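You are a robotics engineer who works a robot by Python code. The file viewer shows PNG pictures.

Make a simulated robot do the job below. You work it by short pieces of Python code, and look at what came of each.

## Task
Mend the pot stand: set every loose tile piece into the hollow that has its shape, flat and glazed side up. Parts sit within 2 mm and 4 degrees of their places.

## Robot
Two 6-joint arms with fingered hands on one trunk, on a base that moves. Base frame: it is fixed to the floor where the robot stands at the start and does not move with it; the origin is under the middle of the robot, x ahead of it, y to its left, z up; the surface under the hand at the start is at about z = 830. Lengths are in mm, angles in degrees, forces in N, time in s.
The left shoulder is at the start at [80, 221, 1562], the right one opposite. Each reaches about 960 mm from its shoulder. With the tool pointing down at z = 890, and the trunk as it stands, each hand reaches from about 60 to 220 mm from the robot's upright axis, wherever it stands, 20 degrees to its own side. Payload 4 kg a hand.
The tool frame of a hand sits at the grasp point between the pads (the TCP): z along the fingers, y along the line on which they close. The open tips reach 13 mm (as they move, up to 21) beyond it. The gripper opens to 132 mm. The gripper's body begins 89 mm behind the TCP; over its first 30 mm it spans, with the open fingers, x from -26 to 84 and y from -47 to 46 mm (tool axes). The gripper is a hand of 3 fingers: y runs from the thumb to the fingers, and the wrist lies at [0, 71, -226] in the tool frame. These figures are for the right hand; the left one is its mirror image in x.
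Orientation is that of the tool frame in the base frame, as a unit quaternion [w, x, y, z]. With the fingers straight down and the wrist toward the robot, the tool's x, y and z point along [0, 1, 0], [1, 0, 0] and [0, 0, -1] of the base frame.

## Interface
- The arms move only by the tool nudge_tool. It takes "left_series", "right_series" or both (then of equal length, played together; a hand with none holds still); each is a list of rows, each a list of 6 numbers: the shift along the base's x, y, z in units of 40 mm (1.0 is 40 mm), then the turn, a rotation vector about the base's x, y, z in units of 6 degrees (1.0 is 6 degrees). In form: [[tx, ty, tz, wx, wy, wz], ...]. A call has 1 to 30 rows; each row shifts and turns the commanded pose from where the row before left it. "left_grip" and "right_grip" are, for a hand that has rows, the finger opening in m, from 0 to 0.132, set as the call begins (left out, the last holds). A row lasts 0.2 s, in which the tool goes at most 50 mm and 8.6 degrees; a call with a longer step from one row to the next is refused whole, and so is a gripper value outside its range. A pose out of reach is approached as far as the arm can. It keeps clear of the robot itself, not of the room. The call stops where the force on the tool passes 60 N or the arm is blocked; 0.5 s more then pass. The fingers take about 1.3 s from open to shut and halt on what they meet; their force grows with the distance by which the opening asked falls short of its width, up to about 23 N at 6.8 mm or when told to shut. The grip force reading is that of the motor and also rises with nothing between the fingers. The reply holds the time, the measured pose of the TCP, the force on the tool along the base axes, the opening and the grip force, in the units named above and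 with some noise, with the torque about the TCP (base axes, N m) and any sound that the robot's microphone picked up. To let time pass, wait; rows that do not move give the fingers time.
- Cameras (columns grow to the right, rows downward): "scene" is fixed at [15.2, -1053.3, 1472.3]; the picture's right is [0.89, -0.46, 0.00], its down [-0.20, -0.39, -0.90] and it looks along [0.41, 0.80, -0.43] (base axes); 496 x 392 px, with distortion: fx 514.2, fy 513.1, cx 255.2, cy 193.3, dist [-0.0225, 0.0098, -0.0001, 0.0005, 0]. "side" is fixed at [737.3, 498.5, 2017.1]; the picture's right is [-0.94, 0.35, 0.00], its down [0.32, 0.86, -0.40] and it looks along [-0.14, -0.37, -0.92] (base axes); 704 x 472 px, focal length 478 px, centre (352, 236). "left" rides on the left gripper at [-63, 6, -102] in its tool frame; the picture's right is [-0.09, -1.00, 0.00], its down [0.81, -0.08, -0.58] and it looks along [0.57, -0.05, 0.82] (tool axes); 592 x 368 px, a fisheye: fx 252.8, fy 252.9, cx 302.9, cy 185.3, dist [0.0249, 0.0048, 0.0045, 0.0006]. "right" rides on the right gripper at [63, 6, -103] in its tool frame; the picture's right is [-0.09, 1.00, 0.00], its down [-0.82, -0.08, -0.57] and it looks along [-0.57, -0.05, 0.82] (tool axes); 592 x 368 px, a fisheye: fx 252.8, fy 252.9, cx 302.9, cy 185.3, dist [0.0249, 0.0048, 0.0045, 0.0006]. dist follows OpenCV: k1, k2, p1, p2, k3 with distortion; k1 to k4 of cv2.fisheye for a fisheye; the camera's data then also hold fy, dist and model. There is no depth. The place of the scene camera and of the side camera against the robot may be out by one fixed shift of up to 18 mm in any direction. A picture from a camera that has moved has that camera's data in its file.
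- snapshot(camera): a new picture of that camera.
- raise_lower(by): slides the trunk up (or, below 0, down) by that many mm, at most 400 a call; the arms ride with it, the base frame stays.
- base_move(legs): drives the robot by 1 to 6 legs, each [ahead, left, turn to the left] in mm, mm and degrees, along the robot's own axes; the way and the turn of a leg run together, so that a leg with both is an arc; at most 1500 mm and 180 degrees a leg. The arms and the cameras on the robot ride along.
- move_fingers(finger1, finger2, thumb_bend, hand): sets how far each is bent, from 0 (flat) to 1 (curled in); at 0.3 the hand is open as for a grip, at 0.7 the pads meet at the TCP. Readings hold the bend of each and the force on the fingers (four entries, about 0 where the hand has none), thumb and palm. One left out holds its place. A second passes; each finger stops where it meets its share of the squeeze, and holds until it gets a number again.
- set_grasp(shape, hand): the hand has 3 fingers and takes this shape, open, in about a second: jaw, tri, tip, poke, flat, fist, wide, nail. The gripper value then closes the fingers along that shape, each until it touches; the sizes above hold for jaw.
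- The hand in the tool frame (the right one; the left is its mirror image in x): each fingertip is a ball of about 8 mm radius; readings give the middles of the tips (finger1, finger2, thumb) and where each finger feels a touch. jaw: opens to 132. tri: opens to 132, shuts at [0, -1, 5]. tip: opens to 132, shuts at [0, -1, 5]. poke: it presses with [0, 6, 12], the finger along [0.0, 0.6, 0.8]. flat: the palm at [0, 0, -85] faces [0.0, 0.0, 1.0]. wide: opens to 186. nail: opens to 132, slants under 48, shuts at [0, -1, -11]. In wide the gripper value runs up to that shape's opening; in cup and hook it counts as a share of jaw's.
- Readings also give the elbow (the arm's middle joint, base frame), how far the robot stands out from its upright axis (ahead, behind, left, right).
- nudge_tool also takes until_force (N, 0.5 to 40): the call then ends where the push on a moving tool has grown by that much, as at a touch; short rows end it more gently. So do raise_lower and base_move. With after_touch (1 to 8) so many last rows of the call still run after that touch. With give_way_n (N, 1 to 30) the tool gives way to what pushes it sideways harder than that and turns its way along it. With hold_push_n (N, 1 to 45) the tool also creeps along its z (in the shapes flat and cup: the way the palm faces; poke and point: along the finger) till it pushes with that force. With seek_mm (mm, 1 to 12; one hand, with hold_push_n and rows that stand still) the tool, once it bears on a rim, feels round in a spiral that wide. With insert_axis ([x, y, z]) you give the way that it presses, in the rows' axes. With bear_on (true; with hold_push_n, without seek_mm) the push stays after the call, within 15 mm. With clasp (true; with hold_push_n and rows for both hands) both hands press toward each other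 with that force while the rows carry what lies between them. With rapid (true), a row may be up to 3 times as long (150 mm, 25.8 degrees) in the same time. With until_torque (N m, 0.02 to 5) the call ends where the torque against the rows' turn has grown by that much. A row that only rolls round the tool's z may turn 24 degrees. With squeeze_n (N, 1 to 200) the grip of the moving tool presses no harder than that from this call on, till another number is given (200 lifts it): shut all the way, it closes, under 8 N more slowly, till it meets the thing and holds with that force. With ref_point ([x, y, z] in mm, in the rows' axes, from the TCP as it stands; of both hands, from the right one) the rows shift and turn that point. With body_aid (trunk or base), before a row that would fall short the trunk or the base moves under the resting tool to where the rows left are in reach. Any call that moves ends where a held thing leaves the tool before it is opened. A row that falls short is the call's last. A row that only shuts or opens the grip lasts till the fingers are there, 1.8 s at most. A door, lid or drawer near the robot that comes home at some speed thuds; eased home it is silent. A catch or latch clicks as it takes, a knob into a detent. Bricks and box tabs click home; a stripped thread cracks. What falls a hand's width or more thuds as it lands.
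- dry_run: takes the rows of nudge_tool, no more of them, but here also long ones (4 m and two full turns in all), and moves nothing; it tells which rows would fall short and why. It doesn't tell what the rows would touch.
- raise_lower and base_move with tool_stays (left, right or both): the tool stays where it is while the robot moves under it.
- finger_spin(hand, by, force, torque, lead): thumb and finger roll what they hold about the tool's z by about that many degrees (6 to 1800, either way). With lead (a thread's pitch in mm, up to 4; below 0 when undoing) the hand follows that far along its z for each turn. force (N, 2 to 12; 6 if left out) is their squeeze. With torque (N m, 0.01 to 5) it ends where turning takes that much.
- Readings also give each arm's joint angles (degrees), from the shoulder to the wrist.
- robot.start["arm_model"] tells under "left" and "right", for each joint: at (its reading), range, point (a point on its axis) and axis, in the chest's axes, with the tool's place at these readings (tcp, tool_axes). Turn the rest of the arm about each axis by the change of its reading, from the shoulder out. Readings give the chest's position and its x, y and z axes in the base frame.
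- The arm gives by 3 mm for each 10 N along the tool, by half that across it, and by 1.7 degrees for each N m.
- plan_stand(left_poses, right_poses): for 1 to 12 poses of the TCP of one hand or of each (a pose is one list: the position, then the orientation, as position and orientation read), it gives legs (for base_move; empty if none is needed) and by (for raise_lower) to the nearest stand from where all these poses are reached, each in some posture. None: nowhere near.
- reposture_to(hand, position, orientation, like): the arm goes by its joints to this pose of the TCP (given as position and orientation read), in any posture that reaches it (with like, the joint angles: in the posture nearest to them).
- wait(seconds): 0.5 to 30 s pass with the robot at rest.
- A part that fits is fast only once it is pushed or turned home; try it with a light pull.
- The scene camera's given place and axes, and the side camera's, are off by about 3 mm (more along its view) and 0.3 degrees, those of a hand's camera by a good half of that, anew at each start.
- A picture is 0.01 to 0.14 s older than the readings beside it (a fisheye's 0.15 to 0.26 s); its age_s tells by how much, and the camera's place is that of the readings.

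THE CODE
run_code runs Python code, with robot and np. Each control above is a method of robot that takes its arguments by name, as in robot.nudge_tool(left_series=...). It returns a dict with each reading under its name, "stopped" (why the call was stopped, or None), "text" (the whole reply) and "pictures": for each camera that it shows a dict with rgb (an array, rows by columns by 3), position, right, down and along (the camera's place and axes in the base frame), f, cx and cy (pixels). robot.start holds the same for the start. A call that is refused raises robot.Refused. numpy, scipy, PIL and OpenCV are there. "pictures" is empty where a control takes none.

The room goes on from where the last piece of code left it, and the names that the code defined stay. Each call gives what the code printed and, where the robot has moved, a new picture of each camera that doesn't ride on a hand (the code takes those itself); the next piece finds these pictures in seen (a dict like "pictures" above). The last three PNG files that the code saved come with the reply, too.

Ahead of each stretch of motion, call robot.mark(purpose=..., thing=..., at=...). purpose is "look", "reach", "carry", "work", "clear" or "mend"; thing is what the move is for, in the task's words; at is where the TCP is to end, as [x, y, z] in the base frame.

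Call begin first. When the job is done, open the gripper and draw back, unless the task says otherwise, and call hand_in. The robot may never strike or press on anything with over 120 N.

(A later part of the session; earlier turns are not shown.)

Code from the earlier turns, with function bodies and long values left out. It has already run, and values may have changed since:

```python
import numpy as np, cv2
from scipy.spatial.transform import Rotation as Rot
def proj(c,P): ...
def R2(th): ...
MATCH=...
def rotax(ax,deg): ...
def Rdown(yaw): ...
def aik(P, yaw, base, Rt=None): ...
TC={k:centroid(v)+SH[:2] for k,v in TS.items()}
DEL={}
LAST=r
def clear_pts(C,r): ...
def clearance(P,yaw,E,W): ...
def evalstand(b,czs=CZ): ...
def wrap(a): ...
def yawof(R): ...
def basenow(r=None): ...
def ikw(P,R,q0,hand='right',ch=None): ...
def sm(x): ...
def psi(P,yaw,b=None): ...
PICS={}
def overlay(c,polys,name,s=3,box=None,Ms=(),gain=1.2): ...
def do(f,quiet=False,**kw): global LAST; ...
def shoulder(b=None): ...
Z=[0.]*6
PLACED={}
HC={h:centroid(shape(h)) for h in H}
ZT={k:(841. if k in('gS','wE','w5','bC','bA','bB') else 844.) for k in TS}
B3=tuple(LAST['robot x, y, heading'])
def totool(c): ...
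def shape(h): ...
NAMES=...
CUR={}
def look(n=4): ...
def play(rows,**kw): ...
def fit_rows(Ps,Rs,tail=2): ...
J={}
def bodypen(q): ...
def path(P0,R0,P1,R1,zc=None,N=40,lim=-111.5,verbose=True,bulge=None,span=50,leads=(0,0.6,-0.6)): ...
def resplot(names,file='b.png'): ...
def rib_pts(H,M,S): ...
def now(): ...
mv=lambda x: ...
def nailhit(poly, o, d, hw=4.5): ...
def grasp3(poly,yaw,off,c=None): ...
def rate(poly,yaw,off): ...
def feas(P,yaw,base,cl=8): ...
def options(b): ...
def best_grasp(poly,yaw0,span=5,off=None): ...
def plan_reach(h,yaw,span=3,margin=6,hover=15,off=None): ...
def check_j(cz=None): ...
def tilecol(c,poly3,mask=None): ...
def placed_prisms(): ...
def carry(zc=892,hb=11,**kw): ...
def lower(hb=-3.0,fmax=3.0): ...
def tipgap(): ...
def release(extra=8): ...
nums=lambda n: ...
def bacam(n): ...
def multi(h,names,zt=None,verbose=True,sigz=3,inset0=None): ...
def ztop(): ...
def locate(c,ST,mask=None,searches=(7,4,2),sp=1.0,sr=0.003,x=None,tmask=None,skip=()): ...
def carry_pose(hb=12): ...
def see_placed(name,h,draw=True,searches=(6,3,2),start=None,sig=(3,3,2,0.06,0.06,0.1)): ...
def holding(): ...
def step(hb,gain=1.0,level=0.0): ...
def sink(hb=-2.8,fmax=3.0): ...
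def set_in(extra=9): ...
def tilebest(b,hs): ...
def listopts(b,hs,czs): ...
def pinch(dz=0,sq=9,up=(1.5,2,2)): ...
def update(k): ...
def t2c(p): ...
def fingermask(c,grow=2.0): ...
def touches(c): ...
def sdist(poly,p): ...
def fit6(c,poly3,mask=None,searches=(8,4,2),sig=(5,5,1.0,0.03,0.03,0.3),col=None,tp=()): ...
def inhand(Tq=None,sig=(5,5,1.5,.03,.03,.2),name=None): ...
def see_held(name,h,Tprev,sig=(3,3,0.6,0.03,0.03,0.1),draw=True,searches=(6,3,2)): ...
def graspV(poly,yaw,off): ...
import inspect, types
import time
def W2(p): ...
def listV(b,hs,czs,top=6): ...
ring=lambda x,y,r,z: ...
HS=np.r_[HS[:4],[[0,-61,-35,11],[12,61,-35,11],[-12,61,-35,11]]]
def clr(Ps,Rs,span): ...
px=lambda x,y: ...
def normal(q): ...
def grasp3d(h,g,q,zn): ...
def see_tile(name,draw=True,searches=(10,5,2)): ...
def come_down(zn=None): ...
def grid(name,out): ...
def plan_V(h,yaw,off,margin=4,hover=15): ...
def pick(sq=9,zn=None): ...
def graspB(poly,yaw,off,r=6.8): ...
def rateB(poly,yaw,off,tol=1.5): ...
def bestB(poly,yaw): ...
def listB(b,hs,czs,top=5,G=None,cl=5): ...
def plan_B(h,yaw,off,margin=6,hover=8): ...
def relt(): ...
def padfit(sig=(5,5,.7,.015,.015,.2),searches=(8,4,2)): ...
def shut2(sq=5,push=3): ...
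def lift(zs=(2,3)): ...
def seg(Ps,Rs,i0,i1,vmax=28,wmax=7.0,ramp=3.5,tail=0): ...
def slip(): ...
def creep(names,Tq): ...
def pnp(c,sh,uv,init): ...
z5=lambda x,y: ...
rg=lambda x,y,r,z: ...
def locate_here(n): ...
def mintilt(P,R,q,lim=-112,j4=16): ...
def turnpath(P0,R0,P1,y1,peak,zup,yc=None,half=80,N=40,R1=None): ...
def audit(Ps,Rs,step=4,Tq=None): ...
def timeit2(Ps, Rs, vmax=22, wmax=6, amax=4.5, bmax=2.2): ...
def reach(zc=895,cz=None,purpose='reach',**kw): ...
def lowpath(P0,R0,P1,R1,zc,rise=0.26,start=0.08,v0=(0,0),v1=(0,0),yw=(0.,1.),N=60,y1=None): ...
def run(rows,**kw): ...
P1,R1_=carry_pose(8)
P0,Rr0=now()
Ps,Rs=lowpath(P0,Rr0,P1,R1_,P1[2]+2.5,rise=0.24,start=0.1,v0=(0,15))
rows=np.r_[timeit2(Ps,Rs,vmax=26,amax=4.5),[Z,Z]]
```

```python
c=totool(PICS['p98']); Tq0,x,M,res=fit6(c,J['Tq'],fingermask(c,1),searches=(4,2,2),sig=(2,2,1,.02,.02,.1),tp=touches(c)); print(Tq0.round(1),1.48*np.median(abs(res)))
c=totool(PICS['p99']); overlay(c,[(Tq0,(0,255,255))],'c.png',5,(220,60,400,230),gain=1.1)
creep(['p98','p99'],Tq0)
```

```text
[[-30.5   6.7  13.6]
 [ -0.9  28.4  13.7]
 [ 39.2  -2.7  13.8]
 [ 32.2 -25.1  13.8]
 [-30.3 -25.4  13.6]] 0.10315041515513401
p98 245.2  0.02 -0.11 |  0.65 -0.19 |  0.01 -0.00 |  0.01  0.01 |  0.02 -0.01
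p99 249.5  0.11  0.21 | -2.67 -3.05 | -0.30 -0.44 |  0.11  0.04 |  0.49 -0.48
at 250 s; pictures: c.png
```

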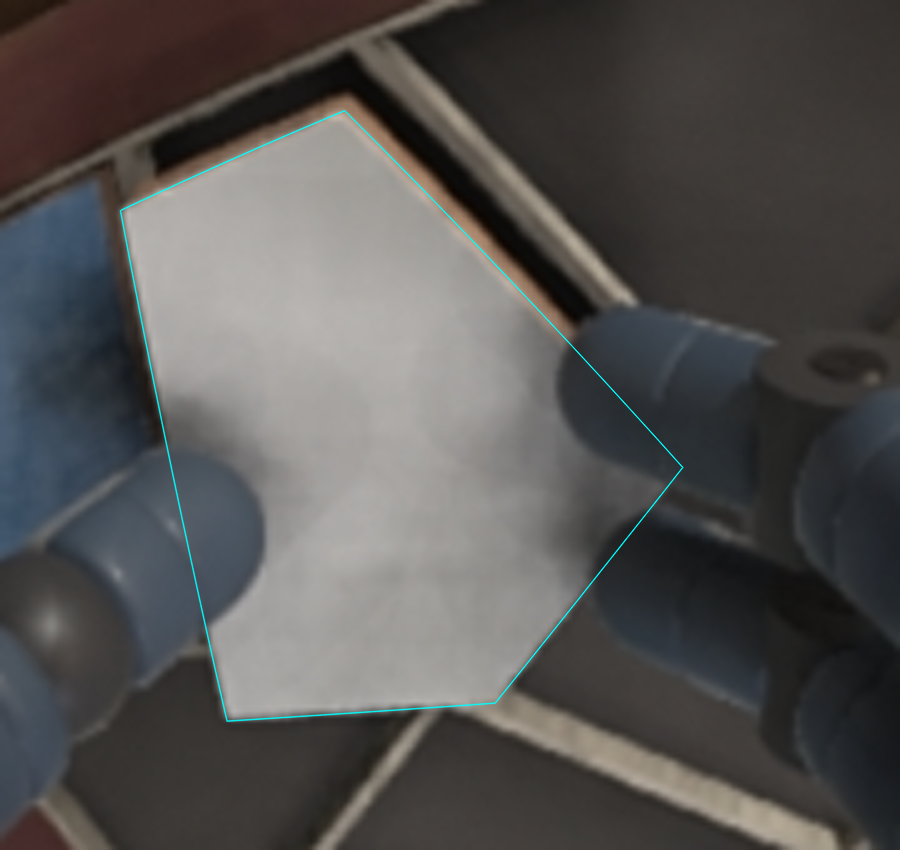

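```python
src=inspect.getsource(fit6)
src=src.replace("col=None,tp=()):","col=None,tp=(),auto=False):\n    skip=[]\n    if auto:\n        M=edge_meas(c,poly3,4,mask=mask,col=col); r_=edge_res(c,poly3,M); md={i:np.median(r_[M[:,0]==i]) for i in range(len(poly3)) if (M[:,0]==i).sum()>=5}\n        if sum(abs(v)<0.6 for v in md.values())>=max(2,len(md)-2): skip=[i for i,v in md.items() if v<-1.1]\n        if skip: print('   skip edges',skip,{i:round(v,1) for i,v in md.items()})")
src=src.replace("M=edge_meas(c,mv(x),s,mask=mask,col=col);","M=edge_meas(c,mv(x),s,mask=mask,col=col); M=M[~np.isin(M[:,0],skip)];")
FIT6SRC=src; exec(src)
src=inspect.getsource(see_held).replace("tp=touches(c) if J.get('usetouch') else ())","tp=touches(c) if J.get('usetouch') else (),auto=True)"); SEEHELDSRC=src; exec(src)
def slip():
    c=totool(PICS[look()]); Tq,x,M,res=fit6(c,J['Tq'],fingermask(c,1),searches=(4,2),sig=(2,2,0.3,.008,.008,.05),auto=True)
    d=np.abs(proj(c,Tq)-proj(c,J['Tq'])).max(); print('slip px %.2f'%d,x[:3].round(2),np.degrees(x[3:]).round(2)); J['Tq']=Tq; return d
J['Tq']=Tq0; J['s']=see_held('p99',11,J['Tq'],sig=(1,1,0.2,0.006,0.006,0.03)); J['Tq']=J['s']['Tq']
set_in()
```

```text
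skip edges [1] {0: np.float64(0.1), 1: np.float64(-2.9), 2: np.float64(-0.4), 3: np.float64(0.1), 4: np.float64(0.1)}
p99 in hand d [ 0.16 -0.    0.  ] [-0.1 -0.1  0.1] [15  0 18 29 25] mad 0.14 ztool 13.7 | cam [-0.2  1.9  0.2] 665 335 mad 0.20
   need [-0.03 -1.17] dyaw 0.21 tilt [ 0.2 -0.6] hb [8.9 8.8 8.2 8.2 8.7] gaps [0.5 1.7 2.6 1.8 0.4] tcp [ 632.4 -339.5  881.4] ff [3.  3.3 5.6]
   skip edges [1] {0: np.float64(0.0), 1: np.float64(-2.7), 2: np.float64(-0.1), 3: np.float64(-0.0), 4: np.float64(-0.0)}
p100 in hand d [-0.02 -0.06  0.02] [-0.1 -0.   0. ] [15  0 18 30 26] mad 0.13 ztool 13.7 | cam [-1.2  0.6 -1.5] 725 327 mad 0.21
   need [ 0.14 -0.07] dyaw 0.31 tilt [ 0.2 -0.6] hb [2.9 2.8 2.2 2.1 2.6] gaps [1.3 1.2 1.5 1.5 1.4] tcp [ 632.2 -340.6  875.4] ff [2.9 3.3 5.6]
   cmd [-0.04 -1.18 -6.18 -0.    0.    0.21] got [-0.21 -1.1  -6.01]
p101 in hand d [-0.03  0.08 -0.02] [-0.5 -0.  -0.2] [14 25 18 30 26] mad 0.16 ztool 13.7 | cam [-0.9  1.5  0.2] 695 319 mad 0.21
   need [0.35 0.01] dyaw 0.10 tilt [ 0.7 -0.8] hb [-2.1 -2.  -2.9 -3.2 -2.6] gaps [1.3 1.1 1.4 1.8 1.6] tcp [ 632.2 -340.8  870.3] ff [2.9 3.4 5.6]
   sunk got [-0.08 -0.17 -5.09]
t 254.0 stop None p [632.5, -342.6, 879.8] q [-0.002, -0.557, 0.831, 0.003] F [-0.9, -1.1, 0.1] w 41.9 gf 0.1
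  tips [[11.1, 30.0, 4.8], [-12.5, 28.3, 5.1], [1.1, -29.8, 4.1]] ff [0.1, 0.0, 0.1, 0.0, 0.0, 0.0] touch None chest 1475.6
p102 H11 free: d [-0.25 -0.   -0.72] [ 1.  -1.6  0.4] res 0.17 | flat: d [-0.39 -0.2 ] yaw 0.2 res 0.25 [27 38 18 50 26] | ribs 724 329 mad 0.21
at 254 s; pictures: scene, side, a.png, b.png
```

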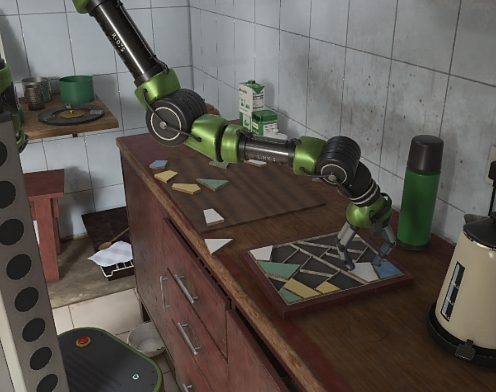

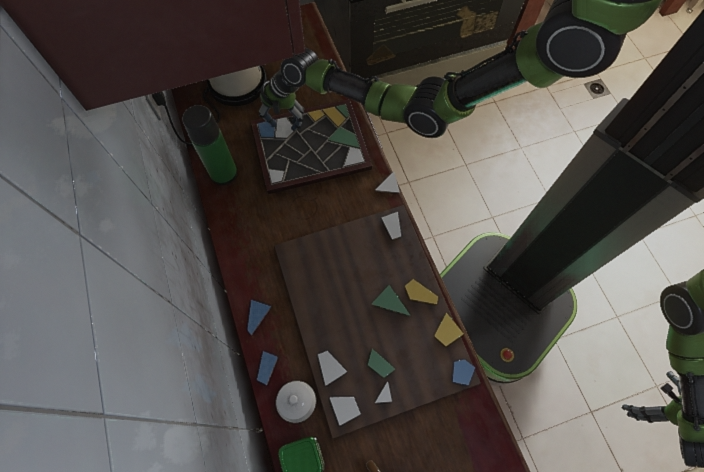

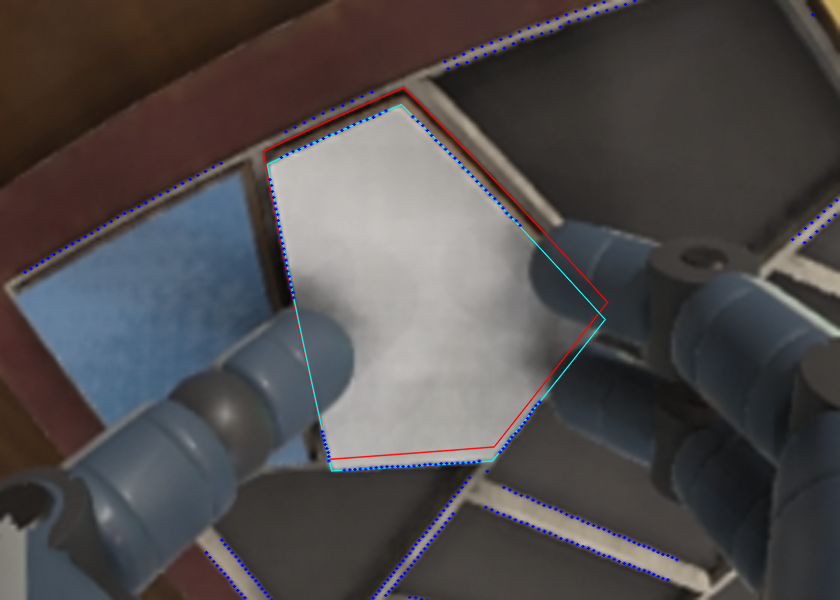

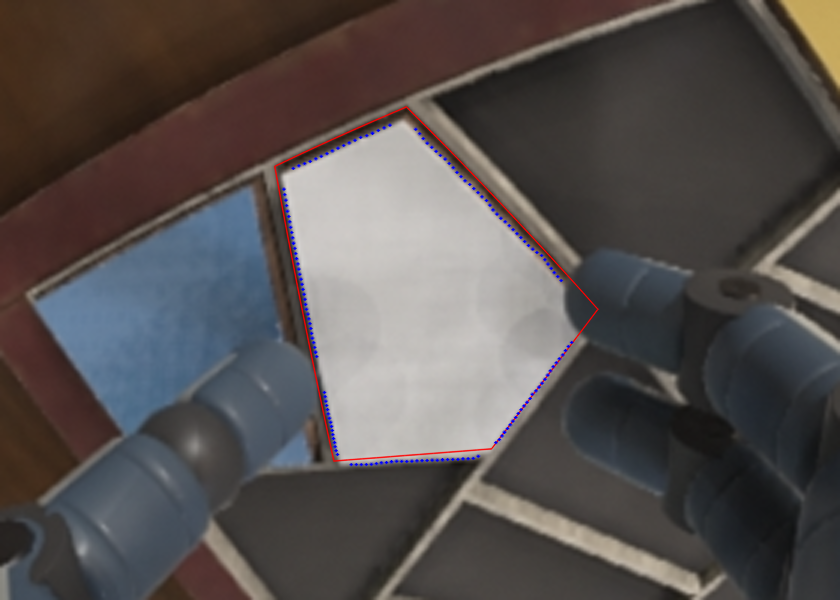

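```python
rem=[h for h in MATCH if h not in PLACED]
GN={}
for h in rem:
    poly=shape(h); out=[]
    for y in np.arange(-180,180,2.):
        best=None
        for o in np.arange(-10,10.1,1.):
            g=grasp3(poly,y,o)
            if g is None or g['edges'][2]<0 or min(g['edges'][:2])<0: continue
            if g['edges'][0]!=g['edges'][1]:
                if g['nang'][2]>12 or abs(g['ds'])>12: continue
                g=graspV(poly,y,o)
                if g['ang']>10: continue
                g['kind']='V'; c_=0.3*g['ang']+0.3*g['nang'][2]+0.2*abs(g['ds'])+0.25*max(0,max(g['nang'][:2])-45)+2
            else:
                if g['ang']>16: continue
                ok=[grasp3(poly,y,o+s) for s in (-2,2)]
                if any(k_ is None or k_['edges']!=g['edges'] for k_ in ok): continue
                g['kind']='E'; g['emar']=g['ang']; c_=0.3*g['ang']+1.5*max(0,g['ang']-9.5)
            g['cost']=c_+0.5*max(0,g['w']-48)+0.35*max(0,abs(o)-2)
            if best is None or g['cost']<best['cost']: best=g
        if best: out.append(best)
    GN[h]=out
def peaks(h,top=6,sep=14):
    out=[]
    for g in sorted(GN[h],key=lambda g:g['cost']):
        if all(abs(wrap(g['yaw']-o['yaw']))>sep for o in out): out.append(g)
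    return out[:top]
def window(h,g,b,czs,where):
    k=MATCH[h][0]; y=np.array([g['yaw']]); ok=[]
    for cz in czs:
        f=(feas([*TC[k],ZT[k]+11],y-DEL[h],(*b,cz),-99)&feas([*TC[k],ZT[k]+27],y-DEL[h],(*b,cz),-99)) if where=='pick' else (feas([*g['mid'],867],y,(*b,cz),5)&feas([*g['mid'],883],y,(*b,cz),5))
        if f[0]: ok.append(cz)
    return '%d-%d'%(ok[0],ok[-1]) if ok else '-'
def table(b,hs,top=6):
    S=np.array(b[:2])+R2(np.radians(b[2]))@[81,-221]; czs=list(range(1300,1581,20))
    for h in hs:
        k=MATCH[h][0]; print(h,k,TC[k].round(),'r %.0f -> %.0f'%(np.linalg.norm(TC[k]-S),np.linalg.norm(HC[h]-S)))
        for g in peaks(h,top):
            a0=np.degrees(np.arctan2(*(TC[k]-S)[::-1])); a1=np.degrees(np.arctan2(*(g['mid']-S)[::-1])); y=g['yaw']-DEL[h]
            q_,ok,E_,W_=aik(np.r_[TC[k],ZT[k]+12],y,(*b,1450))
            print('    %s y%4d o%3d w%2.0f n%s c%2.0f | rel %4.0f -> %4.0f | pick %s (clear %.0f) place %s'%(g['kind'],g['yaw'],g['off'],g['w'],np.round(g['nang']).astype(int),g['cost'],wrap(y-a0),wrap(g['yaw']-a1),window(h,g,b,czs,'pick'),clearance(np.r_[TC[k],ZT[k]+12],y,E_,W_),window(h,g,b,czs,'place')))
table(B3,rem)
```

```text
2 y5 [458. 246.] r 299 -> 423
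    V y 118 o -4 w47 n[26 33  1] c 5 | rel   -1 ->  159 | pick - (clear 279) place 1300-1580
    E y -48 o  1 w46 n[13 13 12] c10 | rel -167 ->   -7 | pick 1340-1580 (clear 287) place -
    E y 134 o  2 w44 n[10 10 15] c13 | rel   15 ->  176 | pick - (clear 282) place -
    V y  52 o -5 w83 n[33 36  2] c23 | rel  -67 ->   94 | pick 1520-1580 (clear 282) place 1380-1580
    V y-164 o 10 w81 n[38 52  0] c25 | rel   77 -> -122 | pick 1480-1580 (clear 315) place 1300-1580
3 bB [863. 156.] r 661 -> 484
    E y  30 o  1 w42 n[15 15 14] c13 | rel  -44 ->   67 | pick - (clear -56) place 1460-1580
    E y-150 o -2 w41 n[14 14 15] c13 | rel  136 -> -113 | pick 1300-1440 (clear -5) place 1320-1580
    V y-124 o 10 w50 n[63 40 11] c18 | rel  162 ->  -86 | pick 1300-1460 (clear -16) place 1380-1580
    V y   4 o-10 w53 n[41 65 12] c20 | rel  -70 ->   42 | pick - (clear -32) place 1520-1540
    V y 120 o  0 w74 n[76 75  1] c25 | rel   46 ->  157 | pick - (clear -44) place 1320-1580
4 gT [538. 240.] r 366 -> 517
    V y -92 o  9 w53 n[61 43  3] c14 | rel -150 ->  -59 | pick 1300-1580 (clear 218) place 1460-1520
    V y  36 o-10 w57 n[49 67  9] c21 | rel  -22 ->   68 | pick - (clear 210) place 1440-1540
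    V y 150 o  4 w72 n[75 65  1] c23 | rel   92 -> -177 | pick 1400-1580 (clear 246) place -
6 bl5 [441. 460.] r 443 -> 580
    E y-126 o -2 w47 n[9 9 8] c 3 | rel   85 ->  -92 | pick 1400-1580 (clear 210) place 1300-1500
    E y  54 o  2 w47 n[8 8 9] c 3 | rel  -95 ->   88 | pick 1340-1580 (clear 166) place 1300-1500
    V y -30 o  0 w53 n[25 28  1] c 7 | rel -179 ->    4 | pick - (clear 185) place -
    V y 176 o -1 w53 n[49 27  1] c 7 | rel   27 -> -150 | pick 1560-1580 (clear 184) place 1300-1580
    V y  38 o -4 w48 n[24 43  7] c 8 | rel -111 ->   72 | pick 1300-1580 (clear 167) place 1380-1460
    V y 120 o -2 w54 n[29 58  2] c11 | rel  -29 ->  154 | pick 1560-1580 (clear 168) place 1300-1580
7 bA [876. 287.] r 700 -> 559
    E y-140 o -2 w34 n[6 6 5] c 2 | rel  130 -> -102 | pick 1300-1360 (clear -20) place 1300-1540
    E y  40 o -2 w34 n[5 5 6] c 2 | rel  -50 ->   78 | pick - (clear -72) place 1360-1500
    E y -60 o  5 w67 n[2 2 1] c11 | rel -150 ->  -22 | pick 1300-1380 (clear -24) place -
8 wD [452.  46.] r 249 -> 547
    E y-156 o  0 w40 n[ 8  8 10] c 3 | rel -177 -> -114 | pick - (clear 394) place 1300-1580
    E y  24 o -2 w41 n[10 10  8] c 3 | rel    3 ->   66 | pick - (clear 340) place 1420-1500
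    E y -60 o  2 w69 n[2 2 1] c11 | rel  -81 ->  -18 | pick 1460-1580 (clear 362) place -
9 wE [413. -74.] r 260 -> 616
    V y -58 o -2 w47 n[53 54  0] c 6 | rel  156 ->  -19 | pick - (clear 370) place -
    V y 176 o  6 w51 n[72 54  1] c13 | rel   30 -> -145 | pick - (clear 306) place 1300-1540
    V y  66 o -5 w52 n[56 71  2] c13 | rel  -80 ->  104 | pick 1460-1580 (clear 341) place 1300-1460
12 wA [732. 440.] r 635 -> 573
    E y  16 o -2 w53 n[0 0 1] c 3 | rel  -33 ->   65 | pick - (clear 0) place 1400-1460
    E y-164 o  2 w53 n[1 1 0] c 3 | rel  147 -> -115 | pick 1300-1500 (clear 9) place 1300-1540
    E y -82 o -2 w57 n[13 13 13] c14 | rel -131 ->  -33 | pick 1300-1480 (clear 24) place -
    E y  98 o  2 w57 n[13 13 13] c14 | rel   49 ->  147 | pick - (clear 28) place 1300-1580
    V y  80 o -5 w55 n[31 64  5] c16 | rel   31 ->  129 | pick - (clear 14) place 1300-1560
16 wT [634. 444.] r 559 -> 450
    V y  -6 o  1 w26 n[44 52  1] c 6 | rel   86 ->   50 | pick 1320-1500 (clear 103) place 1540-1580
    V y 112 o -1 w32 n[63 74 10] c14 | rel -156 ->  168 | pick 1300-1580 (clear 94) place 1440-1580
    V y-130 o  3 w29 n[72 55 12] c16 | rel  -38 ->  -74 | pick - (clear 81) place 1460-1580
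18 gA [620. 375.] r 506 -> 461
    E y -60 o  2 w35 n[2 2 1] c 1 | rel   -5 ->  -17 | pick - (clear 95) place 1560-1560
    E y 120 o -2 w35 n[1 1 2] c 1 | rel  175 ->  163 | pick - (clear 101) place 1300-1580
    V y  54 o -3 w57 n[65 38  0] c14 | rel  109 ->   97 | pick 1300-1580 (clear 111) place 1340-1580
    V y-170 o  1 w61 n[44 71  6] c20 | rel -115 -> -127 | pick 1320-1580 (clear 97) place 1300-1580
19 wB [733. 340.] r 586 -> 511
    E y  30 o -2 w48 n[14 14 15] c12 | rel  -16 ->   75 | pick - (clear -7) place 1420-1560
    E y-150 o  2 w48 n[15 15 14] c12 | rel  164 -> -104 | pick 1300-1560 (clear -4) place 1300-1580
    E y 118 o  2 w70 n[4 4 7] c13 | rel   72 ->  164 | pick 1360-1440 (clear 37) place 1320-1580
    V y-172 o-10 w53 n[37 66  8] c18 | rel  142 -> -127 | pick 1300-1560 (clear 14) place 1300-1580
    V y  56 o  9 w56 n[66 40 11] c22 | rel   10 ->  101 | pick - (clear -7) place 1300-1580
20 yA [433. 358.] r 356 -> 506
    E y -64 o -2 w60 n[5 5 6] c 8 | rel  150 ->  -13 | pick 1300-1580 (clear 273) place -
    E y 118 o  4 w60 n[4 4 7] c 8 | rel  -28 ->  170 | pick - (clear 246) place 1500-1580
    E y  32 o  2 w55 n[13 13 14] c14 | rel -114 ->   83 | pick 1300-1580 (clear 258) place 1380-1580
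    E y-148 o -2 w55 n[14 14 13] c14 | rel   66 ->  -97 | pick 1520-1580 (clear 277) place 1320-1580
    V y-130 o  6 w53 n[61 32  5] c14 | rel   84 ->  -79 | pick 1440-1580 (clear 291) place 1400-1560
at 254 s; pictures: none, as the robot has not moved
```

```python
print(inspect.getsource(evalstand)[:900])
CZS=np.arange(1340,1581,20)
def tilecost(h,b,detail=False):
    k=MATCH[h][0]; G=[g for g in GN[h] if g['cost']<22]; y=np.array([g['yaw'] for g in G]); c0=np.array([g['cost'] for g in G])
    S=np.array(b[:2])+R2(np.radians(b[2]))@[81,-221]
    FP=np.array([feas([*TC[k],ZT[k]+11],y-DEL[h],(*b,cz),5)&feas([*TC[k],ZT[k]+25],y-DEL[h],(*b,cz),5) for cz in CZS])
    FQ=np.array([feas([*HC[h],867],y,(*b,cz),5)&feas([*HC[h],882],y,(*b,cz),5) for cz in CZS])
    r0=wrap(y-DEL[h]-np.degrees(np.arctan2(*(TC[k]-S)[::-1]))); r1=wrap(y-np.degrees(np.arctan2(*(HC[h]-S)[::-1])))
    dz=np.abs(CZS[:,None]-CZS[None,:]); C=np.where(FP[:,None,:]&FQ[None,:,:],(1.5*(dz>0)+0.02*dz)[:,:,None],99).min((0,1))+c0+np.abs(r0-r1)/60+1.5*(r0*r1<0)
    i=int(C.argmin())
    if detail: return C[i],G[i],(round(r0[i]),round(r1[i])),CZS[FP[:,i]],CZS[FQ[:,i]]
    return C[i]
def baseok(b):
    c=np.array([[x,y] for x in (-290,250) for y in (-250,250)]); r=80
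    cc=np.array([[x,y] for x in (-290+r,290-r) for y in (-250+r,250-r)])@R2(np.radians(b[2])).T+b[:2]; return cc[:,0].max()+r
print(baseok(np.array(B3)))
hs=[h for h in rem if h not in (3,7)]; t0_=time.time(); RES={}
for hd in (-10,0,10,20,30,45,60):
    xm=min(baseok(np.array(B3)),380)-baseok(np.array([0,0,hd]))
    for dx in (0,-60,-130,-200):
        for y_ in range(-100,521,50):
            b=(round(xm+dx),y_,hd); RES[b]=np.array([tilecost(h,b) for h in hs])
RES[B3]=np.array([tilecost(h,B3) for h in hs]); print(time.time()-t0_)
print(hs,[MATCH[h][0] for h in hs]); print('B3',RES[B3].round(0)); A=np.array(list(RES.values())); keys=list(RES); print('best',A.min(0).round(0))
c2=np.minimum(A,RES[B3]).sum(1)
for i in np.argsort(c2)[:8]: print(keys[i],c2[i].round(),A[i].round())
best=[]
for i in range(len(A)):
    c3=np.minimum(np.minimum(A,RES[B3]),A[i]).sum(1); j=int(c3.argmin()); best.append((c3[j],i,j))
for c_,i,j in sorted(best)[:12:2]: print(round(c_),keys[i],A[i].round(),keys[j],A[j].round())
```

```text
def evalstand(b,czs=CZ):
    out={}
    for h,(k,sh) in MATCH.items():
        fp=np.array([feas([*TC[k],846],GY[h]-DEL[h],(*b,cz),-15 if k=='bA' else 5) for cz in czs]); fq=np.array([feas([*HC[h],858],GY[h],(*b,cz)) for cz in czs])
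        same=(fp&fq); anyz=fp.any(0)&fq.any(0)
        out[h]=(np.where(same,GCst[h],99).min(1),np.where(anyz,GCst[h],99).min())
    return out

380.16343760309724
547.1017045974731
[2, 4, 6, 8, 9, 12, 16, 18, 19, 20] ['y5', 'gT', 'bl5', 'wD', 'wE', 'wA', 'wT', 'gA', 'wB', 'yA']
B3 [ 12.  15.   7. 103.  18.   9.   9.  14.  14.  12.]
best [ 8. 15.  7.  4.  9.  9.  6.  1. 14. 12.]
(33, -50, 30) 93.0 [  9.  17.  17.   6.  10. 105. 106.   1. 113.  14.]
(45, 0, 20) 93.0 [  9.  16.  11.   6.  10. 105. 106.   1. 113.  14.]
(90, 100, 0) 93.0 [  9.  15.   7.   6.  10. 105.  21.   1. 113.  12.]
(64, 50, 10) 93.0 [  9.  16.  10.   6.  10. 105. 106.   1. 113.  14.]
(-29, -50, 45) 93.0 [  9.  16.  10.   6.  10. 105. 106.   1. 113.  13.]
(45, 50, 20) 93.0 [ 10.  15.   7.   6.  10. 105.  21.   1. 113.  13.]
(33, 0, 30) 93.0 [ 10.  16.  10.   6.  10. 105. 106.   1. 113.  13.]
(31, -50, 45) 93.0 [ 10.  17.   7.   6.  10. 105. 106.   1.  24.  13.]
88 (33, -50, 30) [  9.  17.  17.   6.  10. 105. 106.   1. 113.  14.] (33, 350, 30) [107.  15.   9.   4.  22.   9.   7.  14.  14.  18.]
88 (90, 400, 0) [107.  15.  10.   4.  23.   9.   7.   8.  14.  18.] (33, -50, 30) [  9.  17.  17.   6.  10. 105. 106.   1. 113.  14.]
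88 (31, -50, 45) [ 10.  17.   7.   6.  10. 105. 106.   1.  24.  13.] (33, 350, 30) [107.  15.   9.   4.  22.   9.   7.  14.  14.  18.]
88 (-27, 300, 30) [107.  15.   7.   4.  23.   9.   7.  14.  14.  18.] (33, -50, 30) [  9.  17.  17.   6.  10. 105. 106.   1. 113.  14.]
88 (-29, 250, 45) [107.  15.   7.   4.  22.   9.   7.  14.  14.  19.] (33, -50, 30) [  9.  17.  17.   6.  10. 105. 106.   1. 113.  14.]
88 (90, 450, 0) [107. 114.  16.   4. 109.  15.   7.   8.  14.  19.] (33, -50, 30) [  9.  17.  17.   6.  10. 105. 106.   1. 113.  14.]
at 254 s; pictures: none, as the robot has not moved
```

```python
def chestnow(): return float(LAST['chest position'][2])
def sweet(z,cz=None):
    cz=chestnow() if cz is None else cz; dz=cz-(z+226); return np.sqrt(max(700.**2-dz**2,1))-70
def arcpath(P0,R0,P1,R1,zc,span=45,q0=None,N=70,rise=0.13,start=0.035,relw=(0.,1.),v0=(0,0),v1=(0,0),polar=1.0,lim=-112.5,fall=0.2):
    S=shoulder(); s=np.linspace(0,1,N+1); u=sm((s-start)/(1-start)); y0=yawof(R0); y1=yawof(R1)
    p0,a0=psi(P0,y0); p1,a1=psi(P1,y1); r0=np.linalg.norm(P0[:2]-S); r1=np.linalg.norm(P1[:2]-S)
    z=P0[2]+(zc-P0[2])*sm(s/rise)+(P1[2]-zc)*sm((s-1+fall)/fall); az=a0+(a1-a0)*u; r=r0+(r1-r0)*u
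    w_=u if relw==(0.,1.) else sm((u-relw[0])/(relw[1]-relw[0])); rel=p0+(p1-p0)*w_
    lin=P0[:2]+np.outer(u,P1[:2]-P0[:2])-S; rl=np.linalg.norm(lin,axis=1); r=polar*r+(1-polar)*rl; az=polar*az+(1-polar)*np.degrees(np.arctan2(lin[:,1],lin[:,0]))
    if np.abs(rel).min()<45:
        uc=u[np.abs(rel).argmin()]; uc=np.clip(uc,0.05,0.95); b=np.where(u<uc,np.sin(u/uc*np.pi/2),np.sin((1-u)/(1-uc)*np.pi/2))**1.5
        r=r+b*(sweet(zc)-np.interp(uc,u,r))
    xy=S+r[:,None]*np.c_[np.cos(np.radians(az)),np.sin(np.radians(az))]+np.outer(3*u*(1-u)**2,v0)+np.outer(3*u*u*(1-u),v1); Ps=np.c_[xy,z]
    t0=Rot.from_matrix(Rdown(y0).T@R0).as_rotvec(); t1=Rot.from_matrix(Rdown(y1).T@R1).as_rotvec()
    Rs=[Rdown(az[i]+rel[i])@Rot.from_rotvec(t0+(t1-t0)*u[i]).as_matrix() for i in range(N+1)]
    q=np.array(LAST['right_joint angles']) if q0 is None else q0; need=np.zeros(N+1); axs=[]
    for i in range(N+1):
        a_=np.radians(psi(Ps[i],0.)[1]); ax=np.array([np.sin(a_),-np.cos(a_),0]); axs.append(ax)
        for tl in np.arange(max(0,need[i-1]-3),40,1.):
            qq,e=ikw(Ps[i],rotax(ax,tl)@Rs[i],q)
            if (e<2e-3 and qq[5]>=lim and qq[3]>18) or u[i]<0.01 or u[i]>0.99: break
        need[i]=tl if 0.01<=u[i]<=0.99 else 0
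        if e<2e-3 and qq[3]>14: q=qq
    tilt=np.zeros(N+1)
    for i in np.nonzero(need)[0]:
        w=np.where(u<=u[i],sm(1-(u[i]-u)/max(min(u[i],0.3),1e-6)),sm(1-(u-u[i])/max(min(1-u[i],0.3),1e-6))); tilt=np.maximum(tilt,need[i]*w)
    Rs=[rotax(axs[i],tilt[i])@Rs[i] for i in range(N+1)]; Ps[:,2]+=span*np.sin(np.radians(tilt))*0.8
    q=np.array(LAST['right_joint angles']) if q0 is None else q0; Q=[]; er=0; cl=[]
    for i in range(N+1):
        q,e=ikw(Ps[i],Rs[i],q); Q.append(q); er=max(er,e); cl.append(min(min(clear_pts(Ps[i]+Rs[i]@x[:3],x[3]) for x in HS),clear_pts(Ps[i]+Rs[i]@np.array([0,0,14.]),span)))
    Q=np.array(Q); print('arc rel %.0f->%.0f tilt %.0f err %.4f clear %.0f at %.2f body %.0f Jmin %s Jmax %s'%(p0,p1,tilt.max(),er,min(cl),u[int(np.argmin(cl))],bodypen(Q).max(),Q.min(0).round(),Q.max(0).round()))
    J['arcok']=er<3e-3 and min(cl)>=J.get('cl',8) and bodypen(Q).max()<=0 and np.abs(Q[:,6]).max()<171 and Q[:,5].min()>-114.5 and Q[:,3].min()>12 and Q[:,0].max()<105
    return Ps,Rs
def chunks(Ps,Rs,tail=2,**kw):
    kw={**dict(vmax=42,wmax=7.5,amax=7,bmax=2.6),**kw}; rows=timeit2(Ps,Rs,**kw)
    if len(rows)+tail<=30: return [np.r_[rows,np.zeros((tail,6))]]
    best=None
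    for m in range(len(Ps)//3,2*len(Ps)//3,2):
        a,b=timeit2(Ps[:m+1],Rs[:m+1],**kw),timeit2(Ps[m:],Rs[m:],**kw); c=max(len(a),len(b)+tail)
        if best is None or c<best[0]: best=(c,a,np.r_[b,np.zeros((tail,6))])
    assert best[0]<=30,best[0]
    return best[1:]
def carry2(hb=8,dz=2.5,speed={},**kw):
    P1,R1_=carry_pose(hb); P0,Rr0=now(); sp=max(np.linalg.norm(J['Tq'][:,:2],axis=1).max(),J['g']['w']/2+10)
    Ps,Rs=arcpath(P0,Rr0,P1,R1_,P1[2]+dz,span=sp,**kw)
    if not J['arcok']: raise RuntimeError('arc not ok')
    parts=chunks(Ps,Rs,**speed); print([len(p) for p in parts])
    robot.mark(purpose='carry',thing=NAMES[J['k']],at=(P1-[0,0,hb+3]).round().tolist())
    for p in parts: run(p)
    relt(); J['s']=see_held(look(),J['h'],J['Tq'],sig=(1.5,1.5,0.3,0.008,0.008,0.05)); J['Tq']=J['s']['Tq']
def preview(**kw):
    P0,R0_=J['hover']; P0=P0-[0,0,10]; g=J['g']; q0=aik(P0,yawof(R0_),basenow())[0]
    Ps,Rs=arcpath(P0,R0_,np.r_[g['mid'],880.5],Rdown(g['yaw']),883,q0=q0,**kw); print(J['arcok'],[len(p) for p in chunks(Ps,Rs)]); return Ps,Rs
plan_reach(6,54,margin=4); check_j(); Ps,Rs=preview(); print(Ps[::7].round())
```

```text
bl5 yaw 53.0 off 1.5 w 47.0 ang 9 worst 9 ds -3.6 com 3.2 nang [9. 9. 8.] edges [0, 0, 2] cost 10
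  hover True [-23.   9.  -0.  85.  40. -95.  90.] clear 165 body 0
  pick True [-23.  10.  -0.  82.  40. -93.  89.] clear 164 body 0
  over True [ 53.  37.   0.  44. -39. -89. -77.] clear 46 body 0
  place True [ 53.  38.   0.  39. -39. -86. -74.] clear 44 body 0
arc rel -96->87 tilt 21 err 0.0001 clear 46 at 1.00 body 0 Jmin [ -23.    9.   -0.   42.  -39. -114.  -76.] Jmax [ 53.  38.  -0.  85.  40. -89.  90.]
True [29]
[[ 443.  460.  863.]
 [ 452.  457.  880.]
 [ 496.  437.  884.]
 [ 565.  394.  889.]
 [ 644.  320.  894.]
 [ 710.  213.  896.]
 [ 746.   86.  894.]
 [ 747.  -40.  889.]
 [ 724. -145.  884.]
 [ 698. -215.  882.]
 [ 686. -240.  880.]]
at 254 s; pictures: none, as the robot has not moved
```

```python
S_=shoulder(); rr=np.arange(250,760,5.)
for cz in (1475,1500,1530,1560):
    out=[]
    for rel in (0,20,40,50,60,70,80,90):
        P_=np.c_[S_[0]+rr,S_[1]+0*rr,883+0*rr]; q_,ok,E_,W_=aik(P_,np.full(len(rr),float(rel)),(*B3,cz)); f=ok&(q_[:,3]>18)&(q_[:,5]>-113)
        m=ok&(q_[:,3]>18); out.append('%d:%s'%(rel,'%d-%d'%(rr[f].min(),rr[f].max()) if f.any() else '(%d J6 %.0f)'%(rr[m].max(),q_[m,5][-1])))
    print(cz,'sweet %.0f'%sweet(883,cz),'  '.join(out))
```

```text
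1475 sweet 527 0:545-545  20:545-550  40:535-560  50:520-570  60:485-580  70:410-590  80:250-600  90:250-615
1500 sweet 511 0:525-530  20:525-535  40:510-545  50:485-555  60:435-565  70:285-575  80:250-585  90:250-595
1530 sweet 489 0:495-510  20:490-515  40:465-525  50:430-535  60:335-545  70:250-555  80:250-565  90:250-575
1560 sweet 465 0:455-490  20:445-490  40:400-500  50:325-510  60:250-520  70:250-530  80:250-540  90:250-555
at 254 s; pictures: none, as the robot has not moved
```

```python
def sweet(z,cz=None):
    cz=chestnow() if cz is None else cz; dz=cz-(z+226); return np.sqrt(max(716.**2-dz**2,1))-70+6
src=inspect.getsource(arcpath)
old=src[src.index("        uc=u[np.abs(rel).argmin()]"):src.index("    xy=S+r[:,None]")]
new='''        inz=np.nonzero(np.abs(rel)<48)[0]; ua,ub=np.clip(u[inz[0]],0.12,0.88),np.clip(u[inz[-1]],0.12,0.88); rs=sweet(zc)
        r=np.where(u<ua,r0+(rs-r0)*np.sin(u/ua*np.pi/2),np.where(u>ub,r1+(rs-r1)*np.sin((1-u)/(1-ub)*np.pi/2),rs))
'''
ARCSRC=src.replace(old,new); exec(ARCSRC)
Ps,Rs=preview(); print(Ps[::7].round()); Ps,Rs=preview(relw=(0.0,0.999))
```

```text
arc rel -96->87 tilt 1 err 0.0001 clear 40 at 0.32 body 0 Jmin [ -23.    9.   -0.   21.  -39. -110.  -76.] Jmax [ 53.  50.  -0.  84.  40. -89.  90.]
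True [19, 19]
[[ 443.  460.  863.]
 [ 455.  462.  880.]
 [ 517.  463.  883.]
 [ 612.  435.  883.]
 [ 691.  345.  883.]
 [ 740.  221.  884.]
 [ 757.   86.  884.]
 [ 743.  -39.  883.]
 [ 718. -142.  883.]
 [ 696. -214.  882.]
 [ 686. -240.  880.]]
arc rel -96->87 tilt 1 err 0.0001 clear 46 at 0.58 body 0 Jmin [ -23.    9.   -0.   21.  -39. -110.  -77.] Jmax [ 53.  50.  -0.  85.  40. -89.  91.]
True [18, 19]
at 254 s; pictures: none, as the robot has not moved
```

```python
q,mad=reach(zc=895)
```

```text
path yaw 158->322 lead 0.0 bulge 0 tilt 0 err 0.000 clear 78 body 0 Jmin [-23. -13.   0.  62.  20. -97.  90.] Jmax [ 74.  26.   0. 112.  40. -53. 147.]
t 259.9 stop None p [443.0, 459.5, 873.2] q [-0.003, 0.901, 0.434, 0.001] F [-0.8, -0.6, 0.5] w 55.2 gf 0.1
  tips [[12.4, 34.9, 4.7], [-11.9, 35.4, 4.7], [0.7, -37.8, 3.7]] ff [0.1, 0.0, 0.0, 0.1, 0.1, 0.0] touch None chest 1476.3
tile bl5 d [ 1.4 -1.2 -0.9] rot [-0.   0.1  0.5] [40 32 38 25 19] mad 0.24
at 260 s; pictures: scene, side, a.png
```

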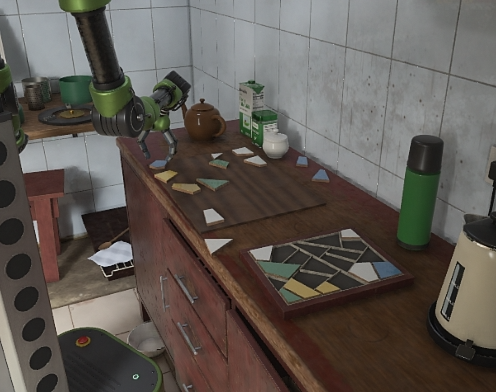

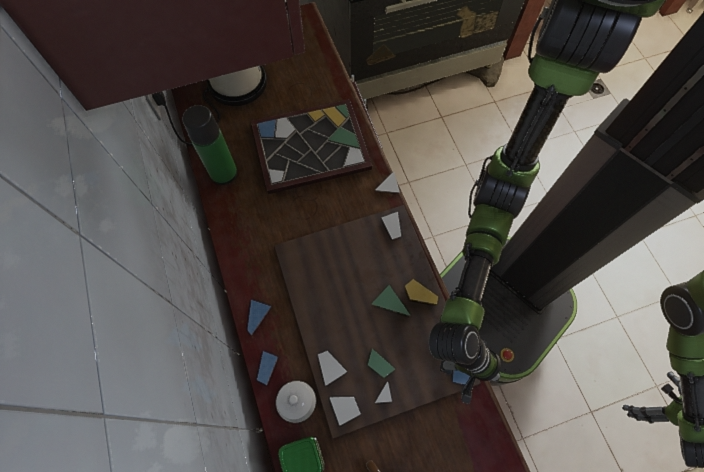

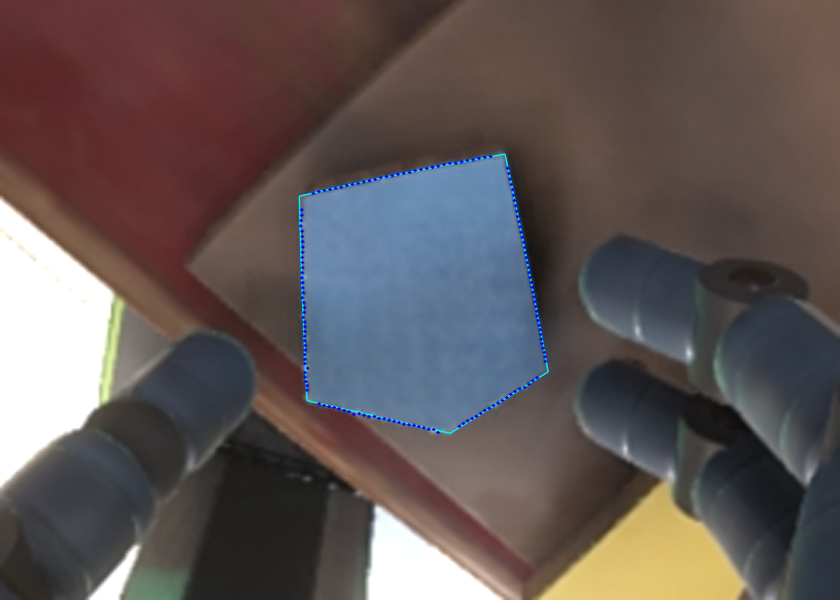

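```python
pick(sq=9,zn=12.3); J['usetouch']=True; relt()
```

```text
down d [ 0.2 -2.   0.1] [ 0.1 -0.2 -0.2] z 12.39 [40 32 38 25 19] mad 0.25 ff [0.0, 0.0, 0.0, 0.0, 0.1, 0.0] z read 855.2
t 264.0 stop stopped in row 9 (right hand): the held thing left the tool; p [444.6, 458.7, 861.2] q [-0.002, 0.901, 0.434, 0.0] F [-0.3, 0.3, 0.0] w 22.7 gf 9.0
  tips [[11.7, 12.1, 3.4], [-11.2, 16.1, 2.6], [0.2, -14.3, 1.2]] ff [0.0, 0.0, 0.1, 0.0, 0.0, 0.0] touch None chest 1476.3
  TEXT ['stopped in row 9 (right hand): the held thing left the tool; the commanded pose is now the measured one']
held d [-0.9  1.6  3.9] [ 0.7 -0.7 -0.5] top z under tips [17.9 17.5 17.2] [ 8 32 16 18  4] mad 0.17 touch off []
holding False
   rel [None, None, None] ff [0. 0. 0.]
at 264 s; pictures: scene, side, c.png
```

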